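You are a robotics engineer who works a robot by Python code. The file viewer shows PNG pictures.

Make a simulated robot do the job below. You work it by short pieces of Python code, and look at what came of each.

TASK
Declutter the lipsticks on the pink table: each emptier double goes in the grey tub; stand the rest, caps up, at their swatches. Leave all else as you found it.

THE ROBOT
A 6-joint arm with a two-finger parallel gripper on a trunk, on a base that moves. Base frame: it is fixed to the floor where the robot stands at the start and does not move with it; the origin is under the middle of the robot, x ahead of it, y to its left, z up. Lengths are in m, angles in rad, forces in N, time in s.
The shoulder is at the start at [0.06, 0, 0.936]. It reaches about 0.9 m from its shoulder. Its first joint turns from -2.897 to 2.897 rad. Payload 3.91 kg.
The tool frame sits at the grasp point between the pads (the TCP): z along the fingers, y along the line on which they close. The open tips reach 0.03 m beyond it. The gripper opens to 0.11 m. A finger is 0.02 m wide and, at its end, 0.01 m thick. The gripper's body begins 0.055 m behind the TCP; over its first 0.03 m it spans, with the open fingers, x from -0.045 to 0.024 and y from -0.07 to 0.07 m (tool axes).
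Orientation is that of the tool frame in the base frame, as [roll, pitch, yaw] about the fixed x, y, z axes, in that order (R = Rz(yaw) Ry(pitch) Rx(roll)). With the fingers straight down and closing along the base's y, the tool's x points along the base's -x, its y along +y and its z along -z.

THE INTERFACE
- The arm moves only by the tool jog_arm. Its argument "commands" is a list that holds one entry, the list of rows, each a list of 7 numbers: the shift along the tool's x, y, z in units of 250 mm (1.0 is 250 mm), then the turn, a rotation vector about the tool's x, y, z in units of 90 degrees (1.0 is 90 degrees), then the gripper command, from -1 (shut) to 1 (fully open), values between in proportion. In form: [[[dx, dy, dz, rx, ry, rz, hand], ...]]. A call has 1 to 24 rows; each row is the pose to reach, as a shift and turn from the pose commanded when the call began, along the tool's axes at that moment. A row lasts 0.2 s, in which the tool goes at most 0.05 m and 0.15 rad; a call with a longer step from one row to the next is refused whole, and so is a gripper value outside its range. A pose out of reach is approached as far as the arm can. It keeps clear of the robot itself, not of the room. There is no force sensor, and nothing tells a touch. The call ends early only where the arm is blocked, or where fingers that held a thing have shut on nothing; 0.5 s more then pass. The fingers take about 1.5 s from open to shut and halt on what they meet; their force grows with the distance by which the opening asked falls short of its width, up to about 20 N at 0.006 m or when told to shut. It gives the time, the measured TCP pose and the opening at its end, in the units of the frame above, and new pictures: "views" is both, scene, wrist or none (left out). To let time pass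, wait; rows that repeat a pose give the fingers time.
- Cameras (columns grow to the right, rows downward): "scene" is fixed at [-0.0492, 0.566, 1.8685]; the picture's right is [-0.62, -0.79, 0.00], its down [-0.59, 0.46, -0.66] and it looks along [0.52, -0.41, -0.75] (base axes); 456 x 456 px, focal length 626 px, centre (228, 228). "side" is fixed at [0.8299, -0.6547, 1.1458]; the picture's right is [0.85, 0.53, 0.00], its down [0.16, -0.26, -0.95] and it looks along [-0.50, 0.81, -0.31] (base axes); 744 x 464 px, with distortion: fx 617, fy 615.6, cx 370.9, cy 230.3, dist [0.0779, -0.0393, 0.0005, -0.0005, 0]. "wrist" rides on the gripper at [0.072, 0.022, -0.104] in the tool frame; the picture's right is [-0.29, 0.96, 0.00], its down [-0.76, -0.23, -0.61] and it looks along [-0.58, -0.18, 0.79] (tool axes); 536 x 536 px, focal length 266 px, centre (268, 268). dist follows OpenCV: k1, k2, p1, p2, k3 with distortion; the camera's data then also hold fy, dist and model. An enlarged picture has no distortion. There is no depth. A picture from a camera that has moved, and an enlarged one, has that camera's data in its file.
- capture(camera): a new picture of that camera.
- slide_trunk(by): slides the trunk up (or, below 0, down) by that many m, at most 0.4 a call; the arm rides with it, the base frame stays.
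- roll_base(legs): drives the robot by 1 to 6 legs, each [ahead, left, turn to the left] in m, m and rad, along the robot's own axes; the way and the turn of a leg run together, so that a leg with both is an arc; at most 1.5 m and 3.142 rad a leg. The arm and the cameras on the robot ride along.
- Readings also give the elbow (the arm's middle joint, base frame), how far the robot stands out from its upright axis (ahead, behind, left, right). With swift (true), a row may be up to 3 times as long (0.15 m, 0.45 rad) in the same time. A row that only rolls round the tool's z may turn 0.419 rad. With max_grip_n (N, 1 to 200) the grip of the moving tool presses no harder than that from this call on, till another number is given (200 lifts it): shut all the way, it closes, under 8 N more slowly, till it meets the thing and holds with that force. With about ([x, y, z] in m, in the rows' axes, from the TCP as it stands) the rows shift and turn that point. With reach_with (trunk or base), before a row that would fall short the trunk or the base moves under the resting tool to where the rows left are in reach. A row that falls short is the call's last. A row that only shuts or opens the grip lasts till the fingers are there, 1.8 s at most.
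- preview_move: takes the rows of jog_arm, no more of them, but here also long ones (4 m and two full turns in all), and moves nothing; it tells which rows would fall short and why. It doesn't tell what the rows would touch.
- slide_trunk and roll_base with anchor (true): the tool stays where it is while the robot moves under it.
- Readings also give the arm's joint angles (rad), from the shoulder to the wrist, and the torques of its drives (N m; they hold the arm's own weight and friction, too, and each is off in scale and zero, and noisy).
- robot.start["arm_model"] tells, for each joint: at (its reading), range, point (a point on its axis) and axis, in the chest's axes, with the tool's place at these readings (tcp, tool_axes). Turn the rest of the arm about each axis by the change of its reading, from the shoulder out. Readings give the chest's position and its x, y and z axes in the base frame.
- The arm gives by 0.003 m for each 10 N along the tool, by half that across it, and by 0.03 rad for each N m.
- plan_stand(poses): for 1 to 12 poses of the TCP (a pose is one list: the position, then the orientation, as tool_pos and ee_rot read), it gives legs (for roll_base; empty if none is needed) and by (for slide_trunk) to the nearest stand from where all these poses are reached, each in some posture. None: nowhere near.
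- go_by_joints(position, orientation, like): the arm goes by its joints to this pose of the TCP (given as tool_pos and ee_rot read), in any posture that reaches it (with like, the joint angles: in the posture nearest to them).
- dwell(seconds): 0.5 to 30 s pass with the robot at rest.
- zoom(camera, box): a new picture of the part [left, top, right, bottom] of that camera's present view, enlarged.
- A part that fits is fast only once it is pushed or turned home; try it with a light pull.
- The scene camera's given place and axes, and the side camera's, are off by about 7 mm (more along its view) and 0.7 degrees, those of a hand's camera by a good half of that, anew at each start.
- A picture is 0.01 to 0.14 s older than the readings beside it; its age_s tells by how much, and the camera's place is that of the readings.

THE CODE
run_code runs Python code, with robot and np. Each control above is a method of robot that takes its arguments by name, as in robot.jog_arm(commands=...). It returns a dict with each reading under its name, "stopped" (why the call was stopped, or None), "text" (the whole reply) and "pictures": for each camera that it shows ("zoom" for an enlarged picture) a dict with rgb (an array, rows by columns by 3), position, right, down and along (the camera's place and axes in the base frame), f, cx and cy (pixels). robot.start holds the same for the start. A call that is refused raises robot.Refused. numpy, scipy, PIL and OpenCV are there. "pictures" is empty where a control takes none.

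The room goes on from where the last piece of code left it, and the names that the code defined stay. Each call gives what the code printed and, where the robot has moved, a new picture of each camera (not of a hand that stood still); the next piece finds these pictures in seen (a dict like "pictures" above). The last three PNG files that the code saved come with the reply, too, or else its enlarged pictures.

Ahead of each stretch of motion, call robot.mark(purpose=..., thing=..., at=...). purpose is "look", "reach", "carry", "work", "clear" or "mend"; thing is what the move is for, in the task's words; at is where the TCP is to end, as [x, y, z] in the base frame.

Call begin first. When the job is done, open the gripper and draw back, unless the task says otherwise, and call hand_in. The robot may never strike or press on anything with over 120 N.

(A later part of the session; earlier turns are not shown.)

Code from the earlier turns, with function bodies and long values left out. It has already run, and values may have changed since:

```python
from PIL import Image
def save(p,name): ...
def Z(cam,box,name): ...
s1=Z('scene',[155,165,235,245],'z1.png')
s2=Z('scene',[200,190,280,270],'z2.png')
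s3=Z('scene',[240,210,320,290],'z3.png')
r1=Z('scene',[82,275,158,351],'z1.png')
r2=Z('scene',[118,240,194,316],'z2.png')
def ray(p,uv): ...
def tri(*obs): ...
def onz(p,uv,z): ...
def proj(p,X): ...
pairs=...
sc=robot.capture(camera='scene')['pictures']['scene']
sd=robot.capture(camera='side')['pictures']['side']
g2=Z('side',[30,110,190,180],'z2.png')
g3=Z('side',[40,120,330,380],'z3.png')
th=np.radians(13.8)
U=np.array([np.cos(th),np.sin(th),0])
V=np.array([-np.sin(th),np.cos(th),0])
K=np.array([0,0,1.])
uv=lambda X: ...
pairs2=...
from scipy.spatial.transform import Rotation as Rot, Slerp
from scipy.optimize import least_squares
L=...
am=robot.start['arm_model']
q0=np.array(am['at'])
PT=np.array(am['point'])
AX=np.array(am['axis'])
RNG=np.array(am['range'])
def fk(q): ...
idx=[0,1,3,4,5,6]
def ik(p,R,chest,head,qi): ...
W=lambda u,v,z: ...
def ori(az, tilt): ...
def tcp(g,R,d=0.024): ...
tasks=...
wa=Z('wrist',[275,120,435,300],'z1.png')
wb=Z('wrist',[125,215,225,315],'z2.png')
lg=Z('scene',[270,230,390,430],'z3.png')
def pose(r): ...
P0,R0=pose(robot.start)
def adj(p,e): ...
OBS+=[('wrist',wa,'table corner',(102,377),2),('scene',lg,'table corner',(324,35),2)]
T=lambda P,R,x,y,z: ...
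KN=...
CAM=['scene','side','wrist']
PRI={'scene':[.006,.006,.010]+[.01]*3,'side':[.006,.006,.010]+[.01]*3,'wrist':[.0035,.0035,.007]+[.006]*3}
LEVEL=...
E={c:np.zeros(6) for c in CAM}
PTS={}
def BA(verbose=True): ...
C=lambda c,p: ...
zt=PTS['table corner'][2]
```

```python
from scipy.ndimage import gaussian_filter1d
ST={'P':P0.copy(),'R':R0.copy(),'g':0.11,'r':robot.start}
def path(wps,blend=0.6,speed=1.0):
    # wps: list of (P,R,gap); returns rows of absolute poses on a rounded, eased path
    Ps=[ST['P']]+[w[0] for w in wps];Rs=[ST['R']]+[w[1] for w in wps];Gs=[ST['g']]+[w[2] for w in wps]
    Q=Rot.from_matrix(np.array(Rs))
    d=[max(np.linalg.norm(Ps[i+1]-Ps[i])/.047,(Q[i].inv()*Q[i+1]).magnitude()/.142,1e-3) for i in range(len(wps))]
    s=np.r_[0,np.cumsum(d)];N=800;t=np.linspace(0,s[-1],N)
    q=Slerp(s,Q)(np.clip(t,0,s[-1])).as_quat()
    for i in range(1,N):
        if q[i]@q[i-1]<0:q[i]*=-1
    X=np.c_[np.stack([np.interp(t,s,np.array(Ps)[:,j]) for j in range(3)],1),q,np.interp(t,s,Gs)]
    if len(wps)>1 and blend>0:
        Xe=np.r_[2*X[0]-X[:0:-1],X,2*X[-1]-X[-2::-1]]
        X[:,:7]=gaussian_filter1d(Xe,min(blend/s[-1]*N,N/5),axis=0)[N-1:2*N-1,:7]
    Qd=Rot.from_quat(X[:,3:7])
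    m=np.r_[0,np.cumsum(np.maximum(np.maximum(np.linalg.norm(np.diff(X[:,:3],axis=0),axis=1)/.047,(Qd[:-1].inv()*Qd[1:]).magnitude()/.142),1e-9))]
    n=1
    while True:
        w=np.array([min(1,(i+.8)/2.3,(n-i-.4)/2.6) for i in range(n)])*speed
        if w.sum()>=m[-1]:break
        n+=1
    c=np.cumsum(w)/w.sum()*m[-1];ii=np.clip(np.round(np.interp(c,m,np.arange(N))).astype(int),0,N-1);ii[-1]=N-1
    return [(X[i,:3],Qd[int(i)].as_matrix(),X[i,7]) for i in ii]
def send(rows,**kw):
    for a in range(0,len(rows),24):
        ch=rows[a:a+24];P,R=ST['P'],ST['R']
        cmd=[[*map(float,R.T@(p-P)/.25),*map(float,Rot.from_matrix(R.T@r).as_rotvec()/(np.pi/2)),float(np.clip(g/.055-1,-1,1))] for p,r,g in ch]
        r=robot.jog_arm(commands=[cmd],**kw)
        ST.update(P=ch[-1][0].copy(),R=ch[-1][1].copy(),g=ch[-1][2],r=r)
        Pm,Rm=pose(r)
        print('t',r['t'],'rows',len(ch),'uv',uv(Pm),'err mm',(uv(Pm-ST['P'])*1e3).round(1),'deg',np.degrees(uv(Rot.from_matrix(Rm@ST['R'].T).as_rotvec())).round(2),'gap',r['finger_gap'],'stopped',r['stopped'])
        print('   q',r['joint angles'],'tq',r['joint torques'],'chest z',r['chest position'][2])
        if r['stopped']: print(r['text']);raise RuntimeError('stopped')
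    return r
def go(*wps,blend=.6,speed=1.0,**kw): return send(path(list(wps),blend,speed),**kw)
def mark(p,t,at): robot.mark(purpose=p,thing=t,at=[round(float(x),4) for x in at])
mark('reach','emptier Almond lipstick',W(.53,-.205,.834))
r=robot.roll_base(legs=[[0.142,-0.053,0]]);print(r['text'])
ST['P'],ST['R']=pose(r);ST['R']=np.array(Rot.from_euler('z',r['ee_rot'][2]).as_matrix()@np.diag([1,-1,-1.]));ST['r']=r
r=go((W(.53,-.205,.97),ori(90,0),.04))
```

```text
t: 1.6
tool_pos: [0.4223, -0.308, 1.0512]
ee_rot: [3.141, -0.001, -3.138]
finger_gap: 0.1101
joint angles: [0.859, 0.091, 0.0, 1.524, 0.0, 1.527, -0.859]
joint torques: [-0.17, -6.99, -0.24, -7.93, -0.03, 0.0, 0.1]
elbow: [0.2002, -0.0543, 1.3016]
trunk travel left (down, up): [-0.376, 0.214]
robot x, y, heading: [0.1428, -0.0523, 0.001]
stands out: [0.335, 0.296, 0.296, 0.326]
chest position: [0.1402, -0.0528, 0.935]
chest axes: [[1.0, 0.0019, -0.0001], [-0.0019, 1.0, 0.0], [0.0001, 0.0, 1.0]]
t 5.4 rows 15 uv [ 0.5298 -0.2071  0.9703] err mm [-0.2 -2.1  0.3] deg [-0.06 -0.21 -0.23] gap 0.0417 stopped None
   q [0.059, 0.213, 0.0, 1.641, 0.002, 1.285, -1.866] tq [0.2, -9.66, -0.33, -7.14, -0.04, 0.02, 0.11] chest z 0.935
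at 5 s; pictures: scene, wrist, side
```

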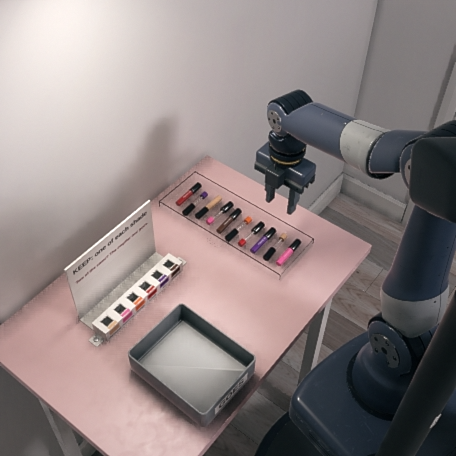

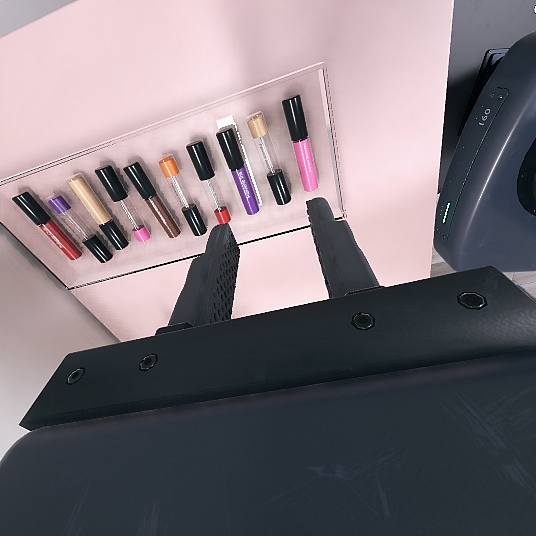

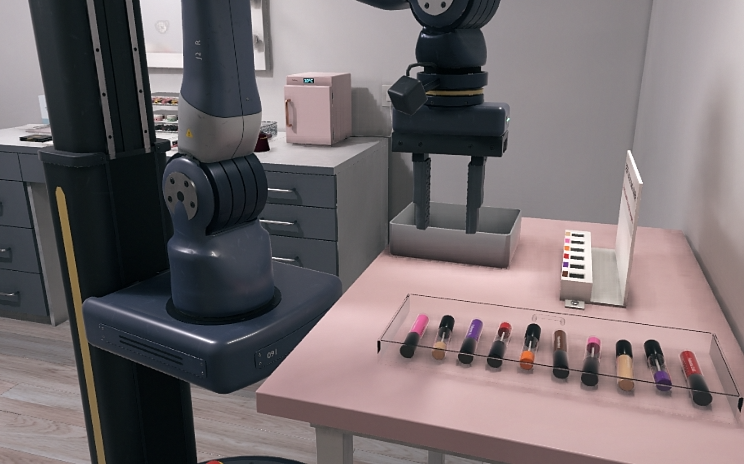

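```python
P1,R1=pose(ST['r']);print(P1,ST['r']['ee_rot'])
a1=Z('wrist',[180,55,355,230],'z1.png')
a2=Z('wrist',[0,130,175,305],'z2.png')
a3=Z('side',[385,165,509,242],'z3.png')
for sx in(-1,1):
  for sy in(-1,1):
    X=T(P1,R1,sx*.01,sy*.0208,.03);print(sx,sy,proj(C('wrist',a1),X),proj(C('side',a3),X),proj(C('scene',sc),X))
for n in PTS:
    if n.startswith('box'):print(n,proj(C('wrist',a1),PTS[n]),proj(C('wrist',a2),PTS[n]))
```

```text
[ 0.5639 -0.0747  0.9703] [-3.138, -0.001, -1.334]
z1.png (536, 536, 3) {'position': array([ 0.5595, -0.1507,  1.0742]), 'right': array([-0.9984,  0.0566, -0.0047]), 'down': array([0.0421, 0.7929, 0.6079]), 'along': array([ 0.0381,  0.6066, -0.794 ]), 'f': 815.4, 'cx': 269.5, 'cy': 652.4, 'age_s': 0.057}
z2.png (536, 536, 3) {'position': array([ 0.5595, -0.1507,  1.0742]), 'right': array([-0.9984,  0.0566, -0.0047]), 'down': array([0.0421, 0.7929, 0.6079]), 'along': array([ 0.0381,  0.6066, -0.794 ]), 'f': 815.4, 'cx': 820.8, 'cy': 422.7, 'age_s': 0.057}
z3.png (462, 744, 3) {'position': array([ 0.8299, -0.6547,  1.1458]), 'right': array([0.8499, 0.5269, 0.    ]), 'down': array([ 0.1626, -0.2623, -0.9512]), 'along': array([-0.5012,  0.8085, -0.3086]), 'f': 3694.5, 'cx': -82.4, 'cy': 391.3, 'age_s': 0.036}
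-1 -1 [194.5787 611.4128] [494.3673 367.4674] [269.3449 203.8722]
-1 1 [412.5919 557.0582] [268.4112 347.7796] [286.0879 213.3131]
1 -1 [155.7247 520.8475] [475.1945 400.1482] [275.0249 198.3914]
1 1 [390.5111 456.9483] [243.4023 379.3102] [291.7044 207.6829]
box bot -x-y [429.1704  11.9965] [ 980.4704 -217.7035]
box top +x+y [-346.2833  717.6416] [205.0167 487.9416]
box top +x-y [-647.4394  421.1603] [-96.1394 191.4603]
box top -x+y [510.3327 497.4739] [1061.6327  267.7739]
box top -x-y [448.8627  19.114 ] [1000.1627 -210.586 ]
at 5 s; pictures: z1.png, z2.png, z3.png
```

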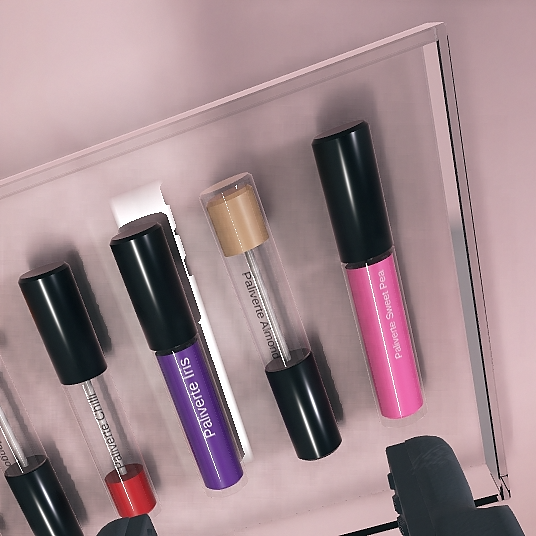

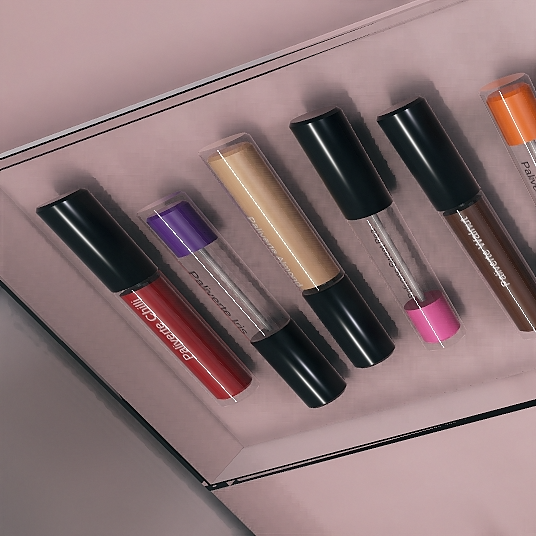

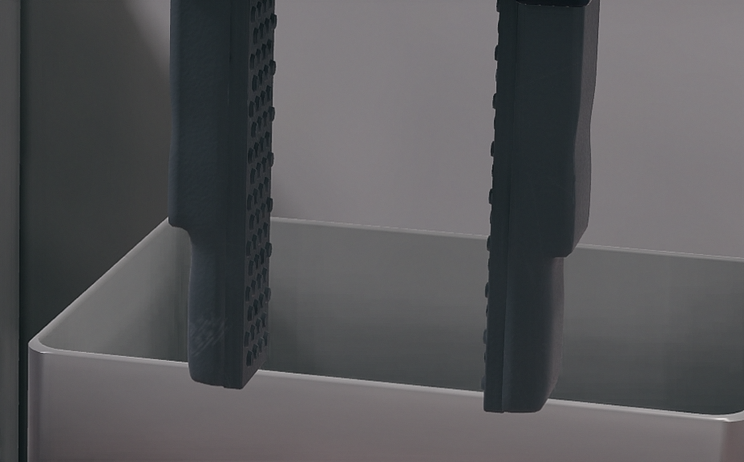

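```python
a4=Z('scene',[245,143,321,219],'z1.png')
a5=Z('side',[330,0,570,170],'z2.png')
a6=Z('wrist',[195,170,355,330],'z3.png')
for sx in(-1,1):
  for sy in(-1,1):
    X=T(P1,R1,sx*.01,sy*.0208,.03);print(sx,sy,proj(C('scene',a4),X),proj(C('wrist',a6),X))
print(robot.capture(camera='wrist')['text'])
```

```text
z1.png (456, 456, 3) {'position': array([-0.0492,  0.566 ,  1.8685]), 'right': array([-0.6192, -0.7852,  0.    ]), 'down': array([-0.5894,  0.4648, -0.6608]), 'along': array([ 0.5189, -0.4092, -0.7506]), 'f': 3758.5, 'cx': -102.0, 'cy': 510.0, 'age_s': 0.047}
z2.png (462, 744, 3) {'position': array([ 0.8299, -0.6547,  1.1458]), 'right': array([0.8499, 0.5269, 0.    ]), 'down': array([ 0.1626, -0.2623, -0.9512]), 'along': array([-0.5012,  0.8085, -0.3086]), 'f': 1690.0, 'cx': 157.4, 'cy': 626.0, 'age_s': 0.036}
z3.png (536, 536, 3) {'position': array([ 0.5595, -0.1507,  1.0742]), 'right': array([-0.9984,  0.0566, -0.0047]), 'down': array([0.0421, 0.7929, 0.6079]), 'along': array([ 0.0381,  0.6066, -0.794 ]), 'f': 891.9, 'cx': 244.6, 'cy': 328.3, 'age_s': 0.057}
-1 -1 [146.076  365.2296] [162.6496 283.4675]
-1 1 [246.5369 421.8765] [401.1166 224.0133]
1 -1 [180.1572 332.3438] [120.1505 184.4053]
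1 1 [280.2367 388.0943] [376.9642 114.5112]
taken
at 5 s; pictures: z1.png, z2.png, z3.png
```

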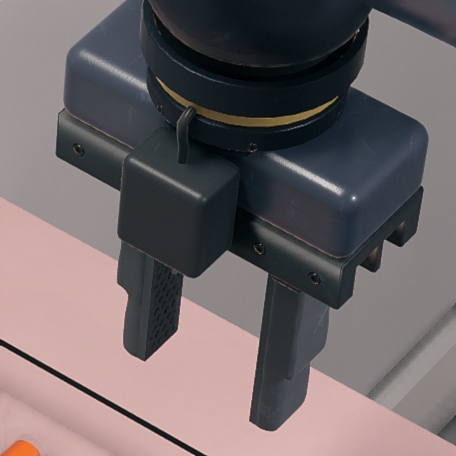

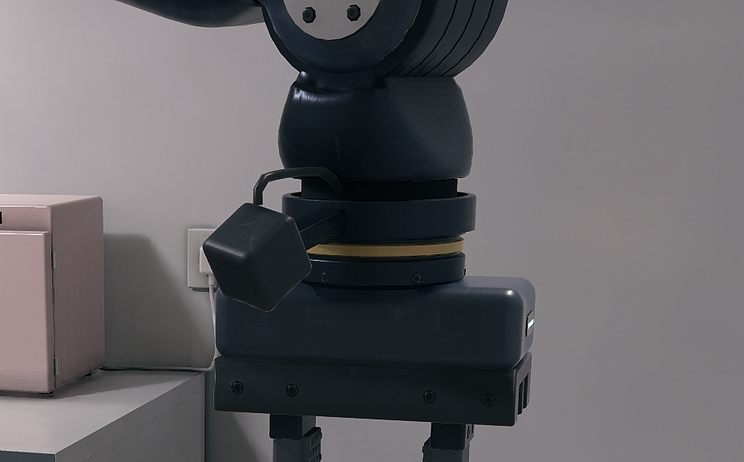

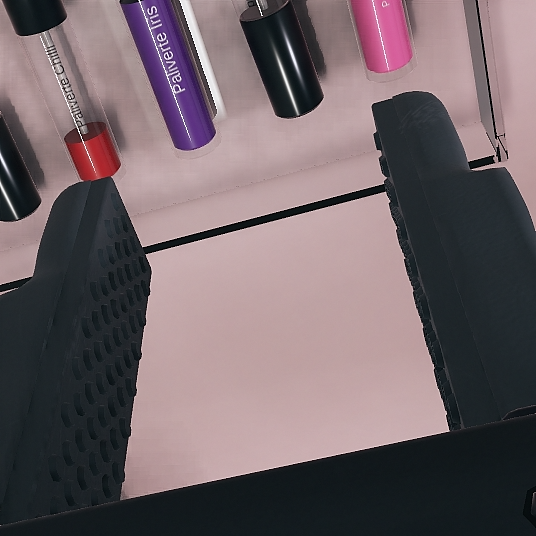

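```python
LOG=[]
def fkw(r):
    p,R,_=fk(np.array(r['joint angles']));Rc=np.array(r['chest axes']).T
    return np.array(r['chest position'])+Rc@p,Rc@R
def cmp(r):
    Pf,Rf=fkw(r);Pm,Rm=pose(r)
    print('   fk-cmd mm',(uv(Pf-ST['P'])*1e3).round(1),np.degrees(uv(Rot.from_matrix(Rf@ST['R'].T).as_rotvec())).round(2),'chest',r['chest position'],r['chest axes'][0],r['robot x, y, heading'])
cmp(ST['r'])
# nominal wrist mount from picture data
Mp=R1.T@(a1['position']-P1);MR=R1.T@np.stack([a1['right'],a1['down'],a1['along']],1);print(Mp,MR.T)
Mp0=R0.T@(wa['position']-P0);MR0=R0.T@np.stack([wa['right'],wa['down'],wa['along']],1);print(Mp0,MR0.T)
Mp=(Mp+Mp0)/2;MR=(MR+MR0)/2
dy=.0007
h=.055+dy
KN[:]=[('wrist',wb,T(P0,R0,-.01,-h,.03),(337,262),5),('wrist',wb,T(P0,R0,.01,-h,.03),(253,121),5),
('wrist',wa,T(P0,R0,-.01,h,.03),(328,287),3),('wrist',wa,T(P0,R0,.01,h,.03),(322,185),3),
('side',g2,T(P0,R0,-.01,-h,.03),(193,336),7),('side',g2,T(P0,R0,-.01,h,.03),(642,247),7),('side',g2,T(P0,R0,.01,h,.03),(583,239),7)]
h=.0417/2+dy
KN+=[('wrist',a6,T(P1,R1,.01,-h,.03),(112,176),3),('wrist',a6,T(P1,R1,-.01,-h,.03),(152,272),3),('wrist',a6,T(P1,R1,.01,h,.03),(372,104),3),
('side',a3,T(P1,R1,.01,-h,.03),(484,411),5),('side',a3,T(P1,R1,.01,h,.03),(242,389),5),('side',a3,T(P1,R1,-.01,h,.03),(265,359),5),
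('scene',a4,T(P1,R1,-.01,-h,.03),(144,361),4),('scene',a4,T(P1,R1,.01,-h,.03),(177,329),4),('scene',a4,T(P1,R1,-.01,h,.03),(249,420),4)]
OBS+=[('wrist',a2,'box top +x+y',(208,489),3),('wrist',a1,'box top -x+y',(509,498),3),('wrist',a1,'box top -x-y',(443,23),3)]
BA()
```

```text
fk-cmd mm [-1.3  0.3 -0.6] [ 0.04 -0.16 -0.18] chest [0.1404, -0.0524, 0.935] [1.0, 0.0019, -0.0004] [0.1428, -0.0523, 0.001]
[ 0.073   0.0217 -0.1039] [[-0.2892  0.9573  0.001 ]
 [-0.7603 -0.2291 -0.6078]
 [-0.5815 -0.1765  0.7941]]
[ 0.072   0.0228 -0.1063] [[-0.2919  0.9564 -0.0012]
 [-0.7582 -0.2322 -0.6093]
 [-0.583  -0.1769  0.7929]]
scene [ 0.0085  0.0034  0.0022  0.0022  0.0065 -0.0087]
side [-0.0033  0.0023  0.0044  0.0008  0.0023  0.0023]
wrist [-0.0023 -0.0001  0.0065 -0.0014  0.0032 -0.0013]
box bot -x-y [ 0.4716 -0.2668  0.7997] [0.0012 0.0016 0.0011]
box top +x+y [ 0.8101 -0.1376  0.827 ] [0.0015 0.0016 0.001 ]
box top +x-y [ 0.8098 -0.2649  0.827 ] [0.0013 0.0019 0.001 ]
box top -x+y [ 0.472  -0.1372  0.8268] [0.0008 0.0011 0.0009]
box top -x-y [ 0.4719 -0.2656  0.8268] [0.0008 0.0008 0.0009]
rack bot -x-y [ 0.6516 -0.0342  0.7992] [0.0013 0.0014 0.001 ]
rack top +x+y [0.6903 0.1882 0.8296] [0.0021 0.002  0.0012]
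rack top +x-y [ 0.6896 -0.0355  0.8295] [0.0013 0.0014 0.001 ]
rack top -x+y [0.6522 0.1882 0.8295] [0.002  0.002  0.0012]
rack top -x-y [ 0.6515 -0.0351  0.8294] [0.0012 0.0013 0.001 ]
sign top +y [0.7309 0.1874 0.9647] [0.0026 0.0028 0.0021]
sign top -y [ 0.73   -0.0365  0.9647] [0.0019 0.0026 0.0016]
table corner [ 0.3714 -0.354   0.7992] [0.0012 0.001  0.001 ]
res wrist [ 0.2712 -0.313   1.0195] [-7.1099 -6.955 ]
res wrist [ 0.291  -0.2016  1.0195] [-3.7184 -4.0451]
res wrist [ 0.271  -0.2016  1.0195] [-4.4916 -7.026 ]
res wrist [ 0.5873 -0.0794  0.9404] [1.4568 5.1698]
res wrist [ 0.5826 -0.0599  0.9404] [4.1051 7.2633]
res wrist [ 0.5454 -0.0895  0.9402] [4.0321 4.9949]
at 5 s; pictures: none, as the robot has not moved
```

```python
import cv2
Mp=np.array([.072,.022,-.104]);uu,_,vv=np.linalg.svd(MR);MR=uu@vv
def best(r,pic):
    Pm,Rm=pose(r);Rc=np.stack([pic['right'],pic['down'],pic['along']],1);Rt=Rot.from_matrix(Rc@MR.T).as_matrix()
    R=Rot.from_matrix([Rm,Rt]).mean().as_matrix();Pt=pic['position']-R@Mp
    return (Pm+Pt)/2,R
def mount(pic,P,R):
    pic['position']=P+R@Mp;pic['right'],pic['down'],pic['along']=(R@MR).T;return pic
P0,R0=best(robot.start,wa);P1,R1=best(ST['r'],a1)
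for p in(wa,wb):mount(p,P0,R0)
for p in(a1,a2,a6):mount(p,P1,R1)
def setKN(dy,tz,fw):
    h=.055+dy
    KN[:]=[('wrist',wb,T(P0,R0,-fw,-h,tz),(337,262),4),('wrist',wb,T(P0,R0,fw,-h,tz),(253,121),4),
    ('wrist',wa,T(P0,R0,-fw,h,tz),(328,287),2.5),('wrist',wa,T(P0,R0,fw,h,tz),(322,185),2.5),
    ('side',g2,T(P0,R0,-fw,-h,tz),(193,336),7),('side',g2,T(P0,R0,-fw,h,tz),(642,247),7),('side',g2,T(P0,R0,fw,h,tz),(583,239),7)]
    h=.0417/2+dy
    KN.extend([('wrist',a6,T(P1,R1,fw,-h,tz),(112,176),2),('wrist',a6,T(P1,R1,-fw,-h,tz),(152,272),2),('wrist',a6,T(P1,R1,fw,h,tz),(372,104),2),
    ('side',a3,T(P1,R1,fw,-h,tz),(484,411),5),('side',a3,T(P1,R1,fw,h,tz),(242,389),5),('side',a3,T(P1,R1,-fw,h,tz),(265,359),5),
    ('scene',a4,T(P1,R1,-fw,-h,tz),(144,361),4),('scene',a4,T(P1,R1,fw,-h,tz),(177,329),4),('scene',a4,T(P1,R1,-fw,h,tz),(249,420),4)])
setKN(.0005,.03,.0097);BA()
def ortho(p,z,u0,u1,v0,v1,s=.0002,grid=.01):
    us=np.arange(u0,u1,s);vs=np.arange(v1,v0,-s);UU,VV=np.meshgrid(us,vs)
    X=UU[...,None]*U+VV[...,None]*V+z*K;q=(proj(p,X)-.5).astype(np.float32)
    im=cv2.remap(p['rgb'],q[...,0],q[...,1],cv2.INTER_CUBIC)
    for u in np.arange(np.ceil(u0/grid-1e-6)*grid,u1,grid):
        x=int(round((u-u0)/s));cv2.putText(im,'%d'%round(u*1000),(x-12,12),0,.38,(0,0,255),1)
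        for v in np.arange(np.ceil(v0/grid-1e-6)*grid,v1,grid):
            y=int(round((v1-v)/s));cv2.circle(im,(x,y),1,(0,255,0),-1);cv2.putText(im,'%d'%round(v*1000),(0,y+4),0,.38,(0,0,255),1)
    return im
zl=0.8115
Image.fromarray(ortho(C('wrist',a1),zl,.47,.63,-.27,-.135)).save('z1.png')
Image.fromarray(ortho(C('wrist',a2),zl,.63,.82,-.27,-.135)).save('z2.png')
Image.fromarray(ortho(C('scene',s3),zl,.47,.63,-.27,-.135)).save('z3.png')
print(uv(P1),uv(ST['P']))
```

```text
scene [ 0.0086  0.003   0.001   0.0018  0.0066 -0.0085]
side [-0.003   0.0024  0.0042  0.0015  0.002   0.004 ]
wrist [-0.0025  0.0005  0.0053 -0.0002  0.005  -0.0013]
box bot -x-y [ 0.4713 -0.2666  0.7997] [0.0012 0.0017 0.001 ]
box top +x+y [ 0.81   -0.1373  0.827 ] [0.0014 0.0015 0.0009]
box top +x-y [ 0.8096 -0.2652  0.8269] [0.0013 0.0018 0.0009]
box top -x+y [ 0.4715 -0.1366  0.8269] [0.0008 0.001  0.0009]
box top -x-y [ 0.4713 -0.2654  0.8269] [0.0007 0.0007 0.0009]
rack bot -x-y [ 0.6514 -0.0341  0.7992] [0.0012 0.0013 0.0009]
rack top +x+y [0.6902 0.1884 0.8295] [0.002  0.002  0.0011]
rack top +x-y [ 0.6895 -0.0355  0.8294] [0.0013 0.0013 0.0009]
rack top -x+y [0.6522 0.1885 0.8295] [0.0019 0.002  0.0011]
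rack top -x-y [ 0.6514 -0.035   0.8294] [0.0012 0.0013 0.0009]
sign top +y [0.731  0.1875 0.9646] [0.0026 0.0028 0.002 ]
sign top -y [ 0.7301 -0.0366  0.9646] [0.0019 0.0026 0.0016]
table corner [ 0.3707 -0.3534  0.7992] [0.0011 0.001  0.0009]
[ 0.5299 -0.2076  0.9702] [ 0.53  -0.205  0.97 ]
at 5 s; pictures: z1.png, z2.png, z3.png
```

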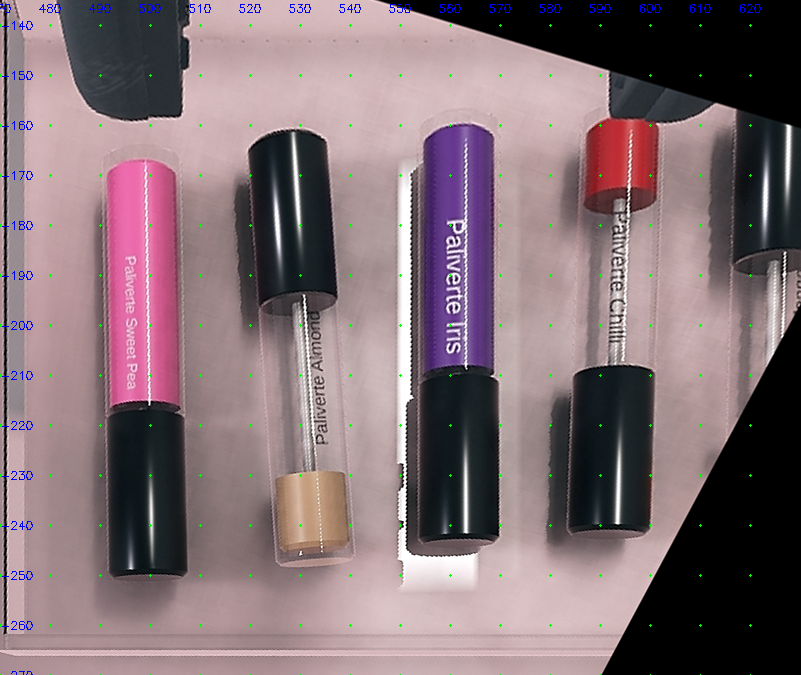

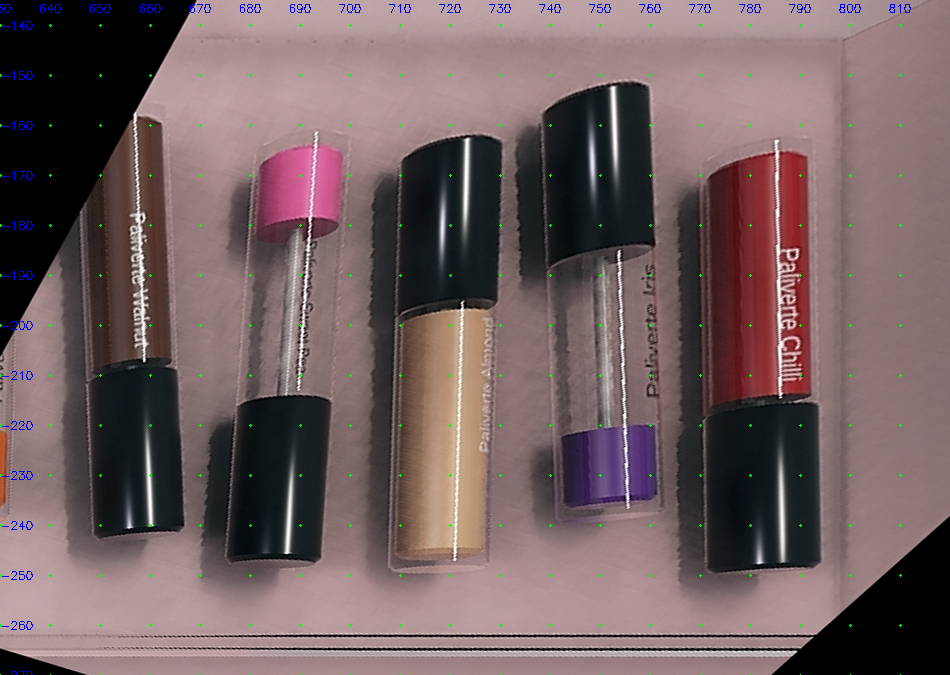

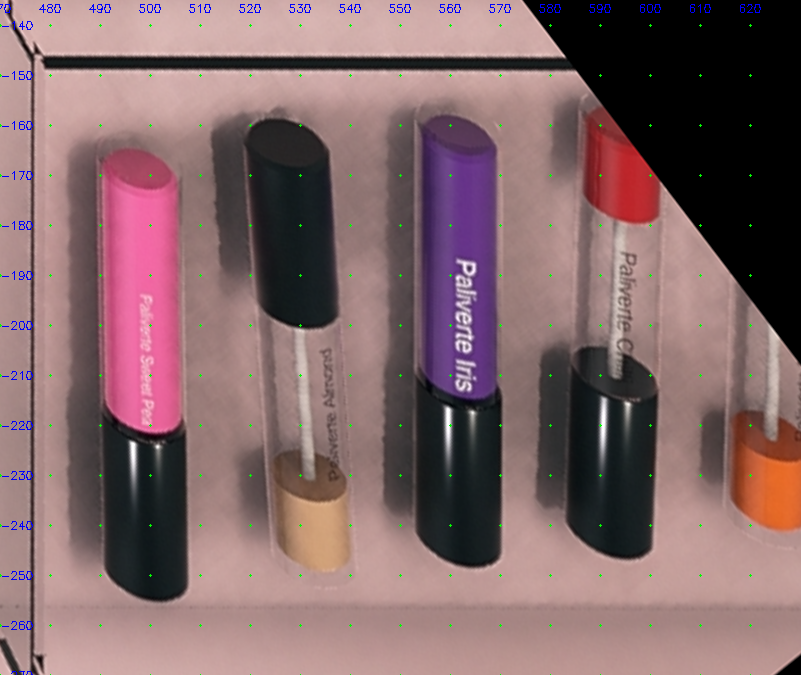

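```python
def path(wps,blend=0.6,speed=1.0):
    Ps=[ST['P']]+[w[0] for w in wps];Rs=[ST['R']]+[w[1] for w in wps];Gs=np.array([w[2] for w in wps])
    Q=Rot.from_matrix(np.array(Rs))
    d=[max(np.linalg.norm(Ps[i+1]-Ps[i])/.047,(Q[i].inv()*Q[i+1]).magnitude()/.142,1e-3) for i in range(len(wps))]
    s=np.r_[0,np.cumsum(d)];N=2000;t=np.linspace(0,s[-1],N)
    q=Slerp(s,Q)(np.clip(t,0,s[-1])).as_quat()
    for i in range(1,N):
        if q[i]@q[i-1]<0:q[i]*=-1
    X=np.c_[np.stack([np.interp(t,s,np.array(Ps)[:,j]) for j in range(3)],1),q,Gs[np.clip(np.searchsorted(s,t)-1,0,len(wps)-1)]]
    if len(wps)>1 and blend>0:
        Xe=np.r_[2*X[0]-X[:0:-1],X,2*X[-1]-X[-2::-1]]
        X[:,:7]=gaussian_filter1d(Xe,min(blend/s[-1]*N,N/5),axis=0)[N-1:2*N-1,:7]
    Qd=Rot.from_quat(X[:,3:7])
    m=np.r_[0,np.cumsum(np.maximum(np.maximum(np.linalg.norm(np.diff(X[:,:3],axis=0),axis=1)/.047,(Qd[:-1].inv()*Qd[1:]).magnitude()/.142),1e-9))]
    n=1
    while True:
        w=np.array([min(1,(i+.8)/2.3,(n-i-.4)/2.6) for i in range(n)])*speed
        if w.sum()>=m[-1]:break
        n+=1
    c=np.cumsum(w)/w.sum()*m[-1];ii=np.clip(np.round(np.interp(c,m,np.arange(N))).astype(int),0,N-1);ii[-1]=N-1
    return [(X[i,:3],Qd[int(i)].as_matrix(),X[i,7]) for i in ii]
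def Z(cam,box,name=None):
    p=robot.zoom(camera=cam,box=[int(b) for b in box])['pictures']['zoom']
    if cam=='wrist': mount(p,ST['Pb'],ST['Rb'])
    if name: save(p,name)
    return p
def sense():
    r=ST['r'];w=robot.capture(camera='wrist')['pictures']['wrist'];ST['Pb'],ST['Rb']=best(r,w);ST['w']=mount(w,ST['Pb'],ST['Rb'])
    Pf,Rf,_=fk(np.array(r['joint angles']));Rc=Rot.from_euler('z',.0015).as_matrix();Pf=np.array([.1408,-.0526,r['chest position'][2]])+Rc@Pf;Rf=Rc@Rf
    LOG.append((ST['P'].copy(),ST['R'].copy(),ST['Pb'],ST['Rb'],Pf,Rf))
    rv=lambda R:np.degrees(uv(Rot.from_matrix(R@ST['R'].T).as_rotvec())).round(2)
    print('   best-cmd',(uv(ST['Pb']-ST['P'])*1e3).round(1),rv(ST['Rb']),' fk-cmd',(uv(Pf-ST['P'])*1e3).round(1),rv(Rf))
def go(*wps,blend=.6,speed=1.0,**kw):
    r=send(path(list(wps),blend,speed),**kw);sense();return r
def around(cam,X,half,name=None):
    base={'scene':sc,'side':sd,'wrist':ST['w']}[cam];c=proj(C(cam,base),X);H,Wd=base['rgb'].shape[:2]
    hx=half*Wd/H;x=np.clip(c[0],hx,Wd-hx);y=np.clip(c[1],half,H-half)
    return Z(cam,[x-hx,y-half,x+hx,y+half],name)
r=go((W(.5302,-.2035,.86),ori(93.6,0),.0215))
b1=around('wrist',W(.53,-.205,.815),90,'z1.png');b2=around('side',W(.53,-.205,.825),39,'z2.png')
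Image.fromarray(ortho(C('wrist',b1),.811,.47,.60,-.27,-.135)).save('z3.png')
P2,R2=ST['Pb'],ST['Rb']
```

```text
t 6.8 rows 5 uv [ 0.5282 -0.2068  0.8616] err mm [-2.  -3.3  1.6] deg [ 0.1   0.21 -0.28] gap 0.0217 stopped None
   q [0.061, 0.379, 0.0, 1.812, 0.0, 0.953, -1.929] tq [0.4, -10.92, -0.22, -5.75, -0.06, -0.05, 0.06] chest z 0.935
   best-cmd [-1.1 -3.6  0.4] [ 0.05  0.18 -0.25]  fk-cmd [-1.7 -2.7 -0.3] [ 0.03  0.12 -0.28]
at 7 s; pictures: scene, wrist, side, z1.png, z2.png, z3.png
```

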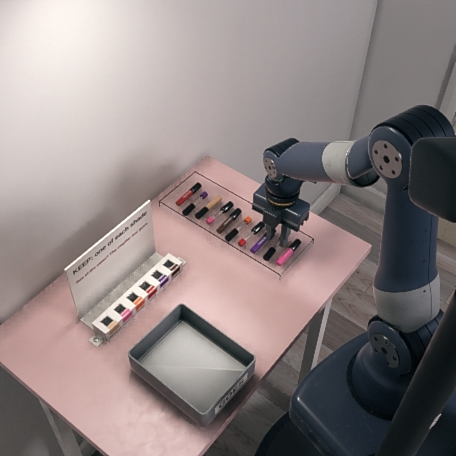

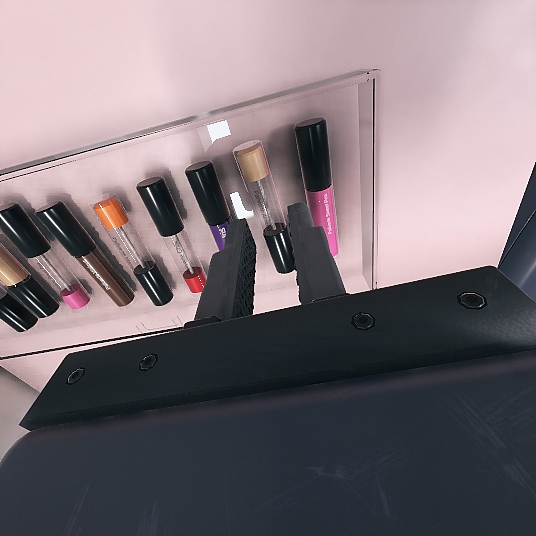

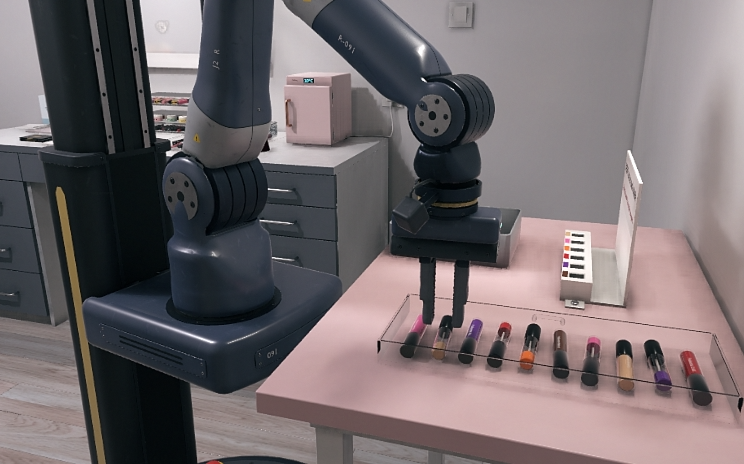

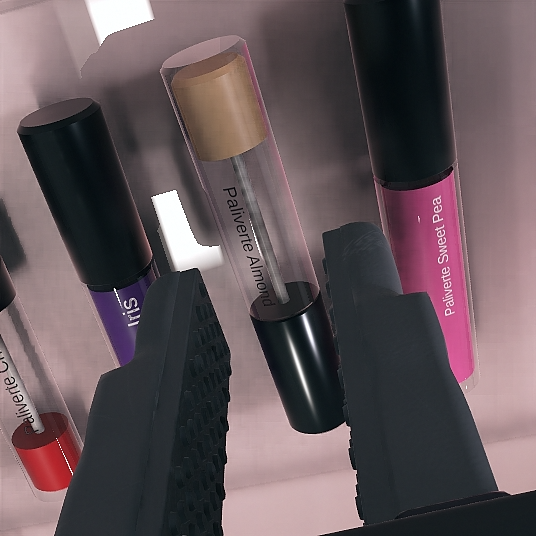

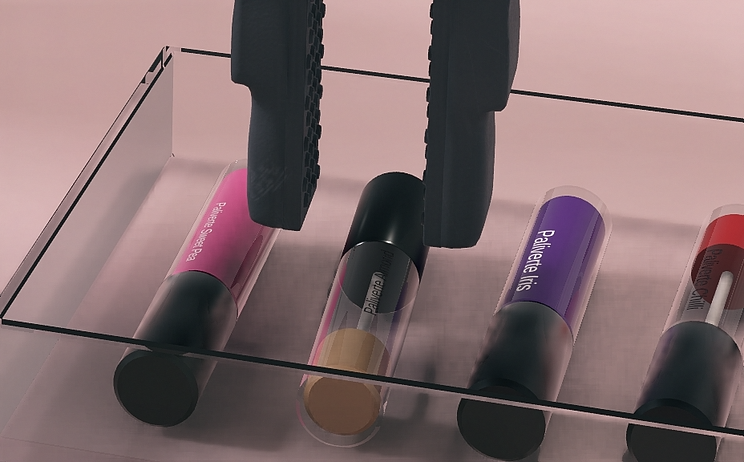

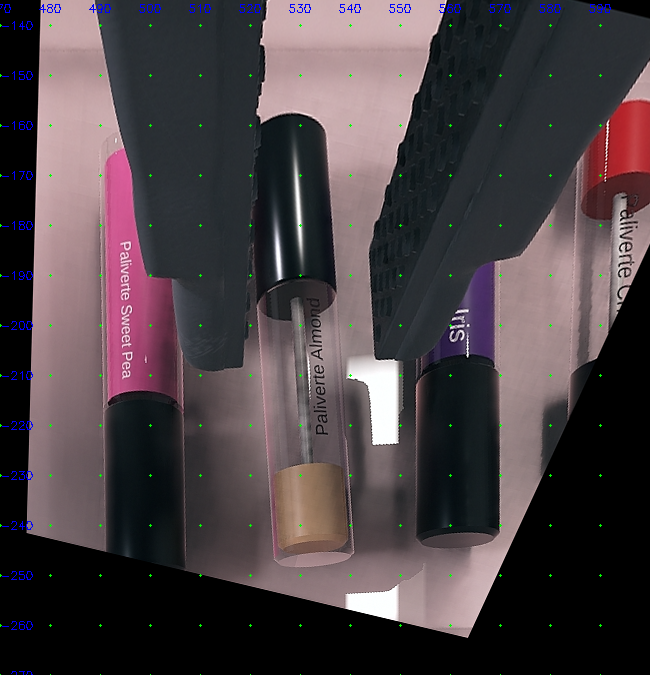

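```python
def grab(P,R,n=12,speed=.6):
    rows=path([(P,R,ST['g'])],speed=speed)+[(P,R,0.0)]
    r=send(rows,max_grip_n=n);sense();return r
r=grab(W(.5314,-.202,.8355),ori(93.8,0))
b3=around('side',W(.53,-.205,.82),39,'z2.png')
```

```text
t 8.4 rows 4 uv [ 0.5319 -0.2044  0.8355] err mm [ 0.5 -2.4  0. ] deg [0.05 0.15 0.04] gap 0.0152 stopped None
   q [0.052, 0.431, 0.0, 1.834, -0.002, 0.878, -1.927] tq [0.14, -11.71, -0.27, -5.65, -0.06, 0.03, 0.07] chest z 0.935
   best-cmd [ 0.2 -2.1 -1.2] [-0.    0.16  0.06]  fk-cmd [-0.8 -1.7 -0.1] [-0.07  0.09 -0.  ]
at 8 s; pictures: scene, wrist, side, z2.png
```

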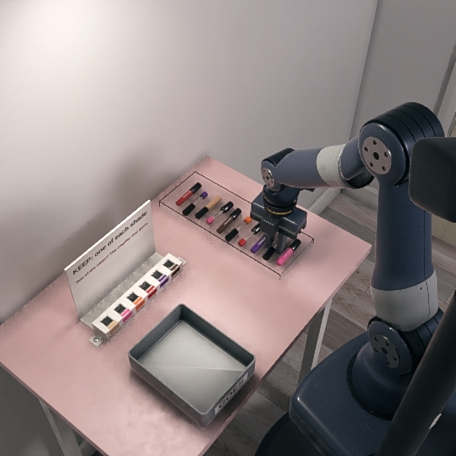

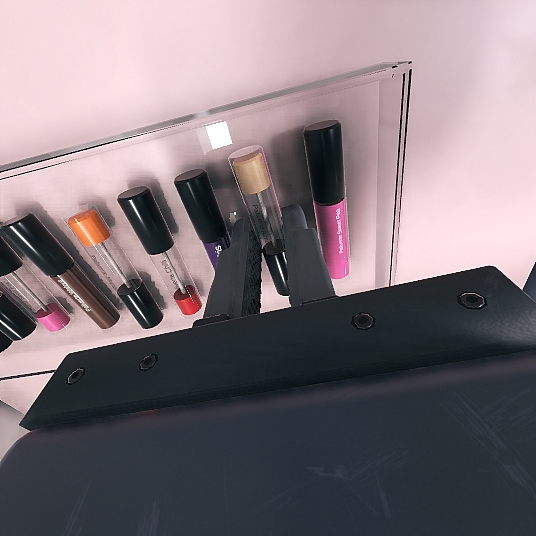

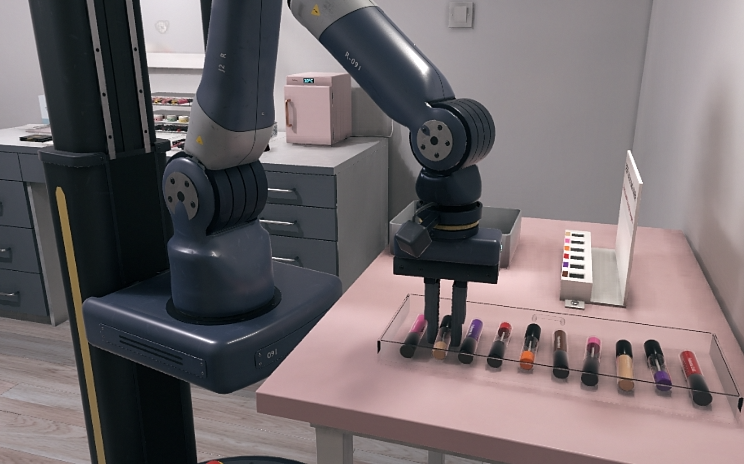

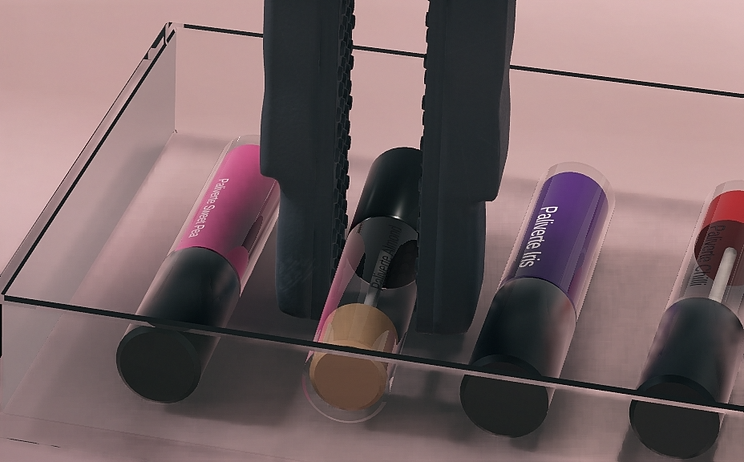

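```python
mark('carry','emptier Almond lipstick',W(.535,.134,.838))
r=go((W(.5314,-.202,.89),ori(93.8,0),0),(W(.532,-.10,.925),ori(93,0),0),(W(.535,.134,.92),ori(90,0),0))
P3,R3=ST['Pb'],ST['Rb']
c1=around('wrist',W(.67,.03,.83),80,'z1.png');c2=around('wrist',W(.67,.13,.83),60,'z2.png');c3=around('side',T(P3,R3,0,0,.02),39,'z3.png')
for k in pairs2:
    if k.startswith('tub'):
        (pa,a),(pb,b)=pairs2[k];print(k,uv(tri((C('scene',pa),a),(C('side',pb),b))[0]))
for n in PTS:
    if n.startswith('rack'):print(n,proj(C('wrist',c1),PTS[n]),proj(C('wrist',c2),PTS[n]))
for sy in(-1,1): print(proj(C('side',c3),T(P3,R3,.0097,sy*.0081,.03)))
```

```text
t 11.0 rows 11 uv [0.5333 0.1334 0.9223] err mm [-1.7 -0.6  2.3] deg [ 0.11 -0.03  0.23] gap 0.0152 stopped None
   q [-0.822, 0.417, 0.0, 1.538, 0.002, 1.185, -0.991] tq [-0.56, -12.31, -0.14, -6.84, 0.05, -0.06, 0.14] chest z 0.9345
   best-cmd [-0.9 -0.9  2. ] [0.11 0.01 0.23]  fk-cmd [-1.5 -1.2  0.9] [ 0.14 -0.03  0.13]
tub +x-y [0.5742 0.0588 0.8534]
tub -x-y [0.3895 0.0623 0.854 ]
tub -x+y [0.3931 0.2074 0.8541]
tub +x+y [0.5779 0.201  0.8539]
rack bot -x-y [ -96.4771 -250.3898] [ -343.0028 -1057.5198]
rack top +x+y [433.8167 933.5292] [364.0556 521.039 ]
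rack top +x-y [-508.5677 -229.2628] [ -892.457  -1029.3504]
rack top -x+y [552.8902 904.2166] [522.8203 481.9555]
rack top -x-y [-303.7348 -349.2698] [ -619.3463 -1189.3597]
[403.1814 282.0687]
[342.0175 277.5397]
at 11 s; pictures: scene, wrist, side, z1.png, z2.png, z3.png
```

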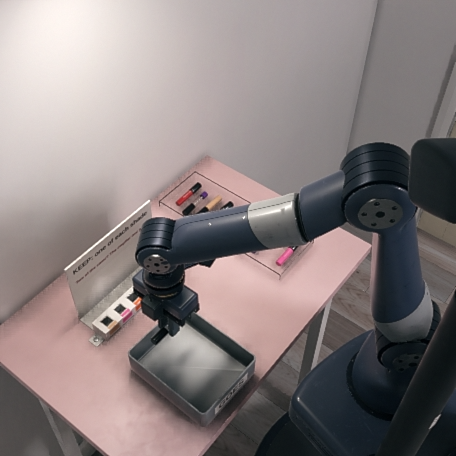

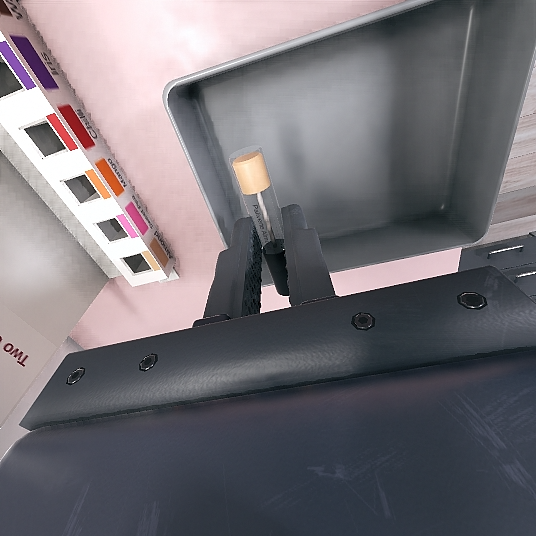

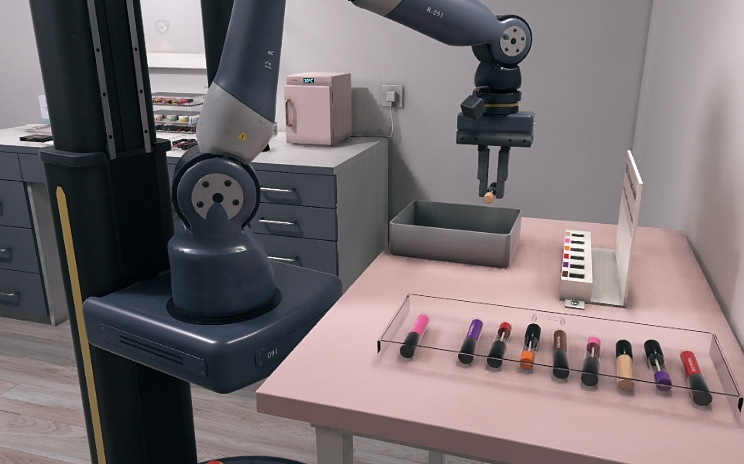

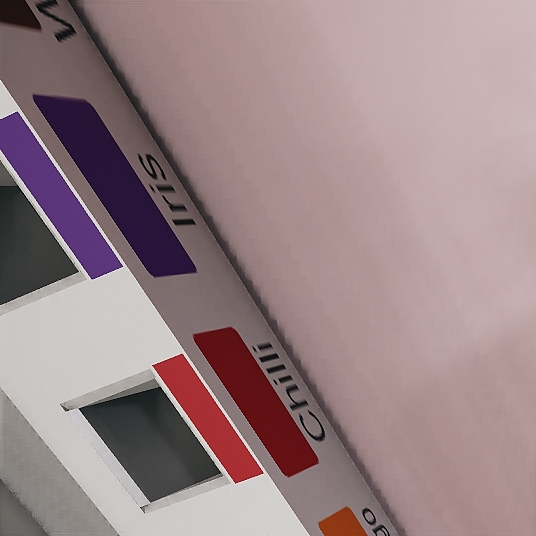

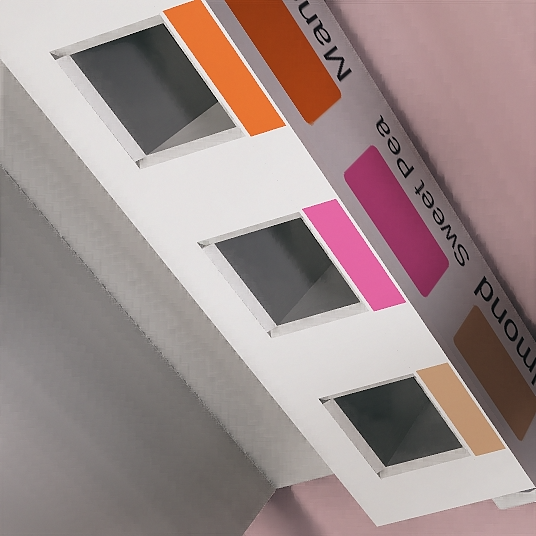

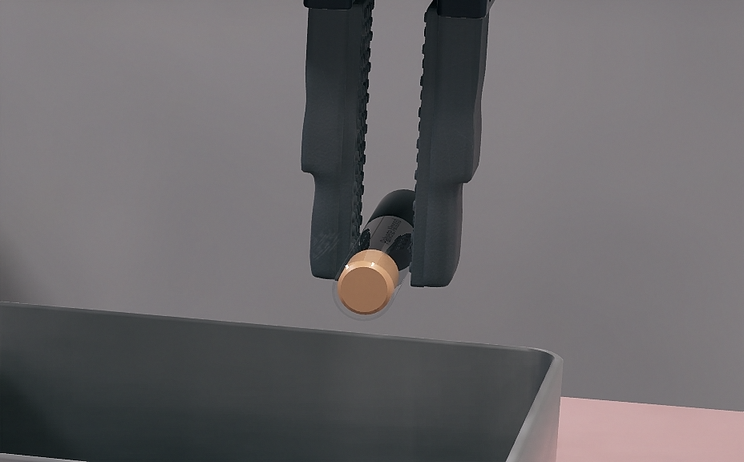

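```python
OBS+=[('wrist',c2,'rack top +x+y',(378,527),3),('wrist',c2,'rack top -x+y',(535,489),3),
('wrist',c2,'sw mango',(286,127),3),('scene',r1,'sw mango',(320,181),1.5),
('wrist',c2,'sw pea',(335,199),3),('scene',r1,'sw pea',(292,209),1.5),
('wrist',c1,'sw iris',(123,266),4),('scene',r2,'sw iris',(251,253),1.5),
('wrist',c1,'sw iris2',(17,112),4),('scene',r2,'sw iris2',(295,214),1.5)]
LEVEL[0]+=['sw mango','sw pea','sw iris','sw iris2']
h=.0217/2+.0005
KN+=[('side',c3,T(P3,R3,.0097,-.0081,.03),(411,286),4),('side',b2,T(P2,R2,.0097,-h,.03),(423,246),5),('side',b2,T(P2,R2,.0097,h,.03),(301,230),5),
('wrist',b1,T(P2,R2,.0097,-h,.03),(198,267),2),('wrist',b1,T(P2,R2,.0097,h,.03),(322,232),2)]
BA()
zr=PTS['sw mango'][2]
im=np.concatenate([ortho(C('wrist',c2),zr,.64,.70,.07,.20,s=.00016),ortho(C('scene',r1),zr,.64,.70,.07,.20,s=.00016)],1);Image.fromarray(im).save('z1.png')
im=np.concatenate([ortho(C('wrist',c1),zr,.64,.70,-.04,.09,s=.00016),ortho(C('scene',r2),zr,.64,.70,-.04,.09,s=.00016)],1);Image.fromarray(im).save('z2.png')
Image.fromarray(np.concatenate([ortho(C('scene',s2),.811,.54,.68,-.27,-.135,s=.00025),ortho(C('scene',s1),.811,.68,.82,-.27,-.135,s=.00025)],1)).save('z3.png')
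```

```text
scene [ 0.0074  0.0039 -0.0031  0.0017  0.0072 -0.0133]
side [-0.0003  0.0032  0.0045  0.003  -0.0022  0.0031]
wrist [-0.0028  0.0007  0.0052  0.0009  0.0069 -0.0029]
box bot -x-y [ 0.4712 -0.2664  0.7997] [0.0013 0.0018 0.0009]
box top +x+y [ 0.8094 -0.136   0.8269] [0.001  0.0013 0.0008]
box top +x-y [ 0.8094 -0.2635  0.8269] [0.001  0.0016 0.0008]
box top -x+y [ 0.4709 -0.1364  0.8269] [0.0008 0.0009 0.0007]
box top -x-y [ 0.4713 -0.2656  0.8269] [0.0007 0.0007 0.0008]
rack bot -x-y [ 0.6503 -0.0324  0.799 ] [0.0007 0.0009 0.0007]
rack top +x+y [0.6882 0.191  0.8295] [0.0007 0.0009 0.0008]
rack top +x-y [ 0.6884 -0.0336  0.8293] [0.0007 0.0008 0.0007]
rack top -x+y [0.6502 0.1909 0.8295] [0.0007 0.0008 0.0008]
rack top -x-y [ 0.6503 -0.0332  0.8293] [0.0006 0.0008 0.0006]
sign top +y [0.7293 0.1905 0.9646] [0.0018 0.0021 0.0019]
sign top -y [ 0.7293 -0.0343  0.9645] [0.0015 0.0024 0.0015]
sw iris [0.6515 0.0355 0.8294] [0.0009 0.0006 0.0009]
sw iris2 [0.6511 0.0136 0.8294] [0.0009 0.0006 0.0009]
sw mango [0.6512 0.1079 0.8294] [0.0007 0.0006 0.0008]
sw pea [0.6509 0.1217 0.8294] [0.0007 0.0007 0.0008]
table corner [ 0.3707 -0.353   0.7991] [0.001  0.001  0.0008]
at 11 s; pictures: z1.png, z2.png, z3.png
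```

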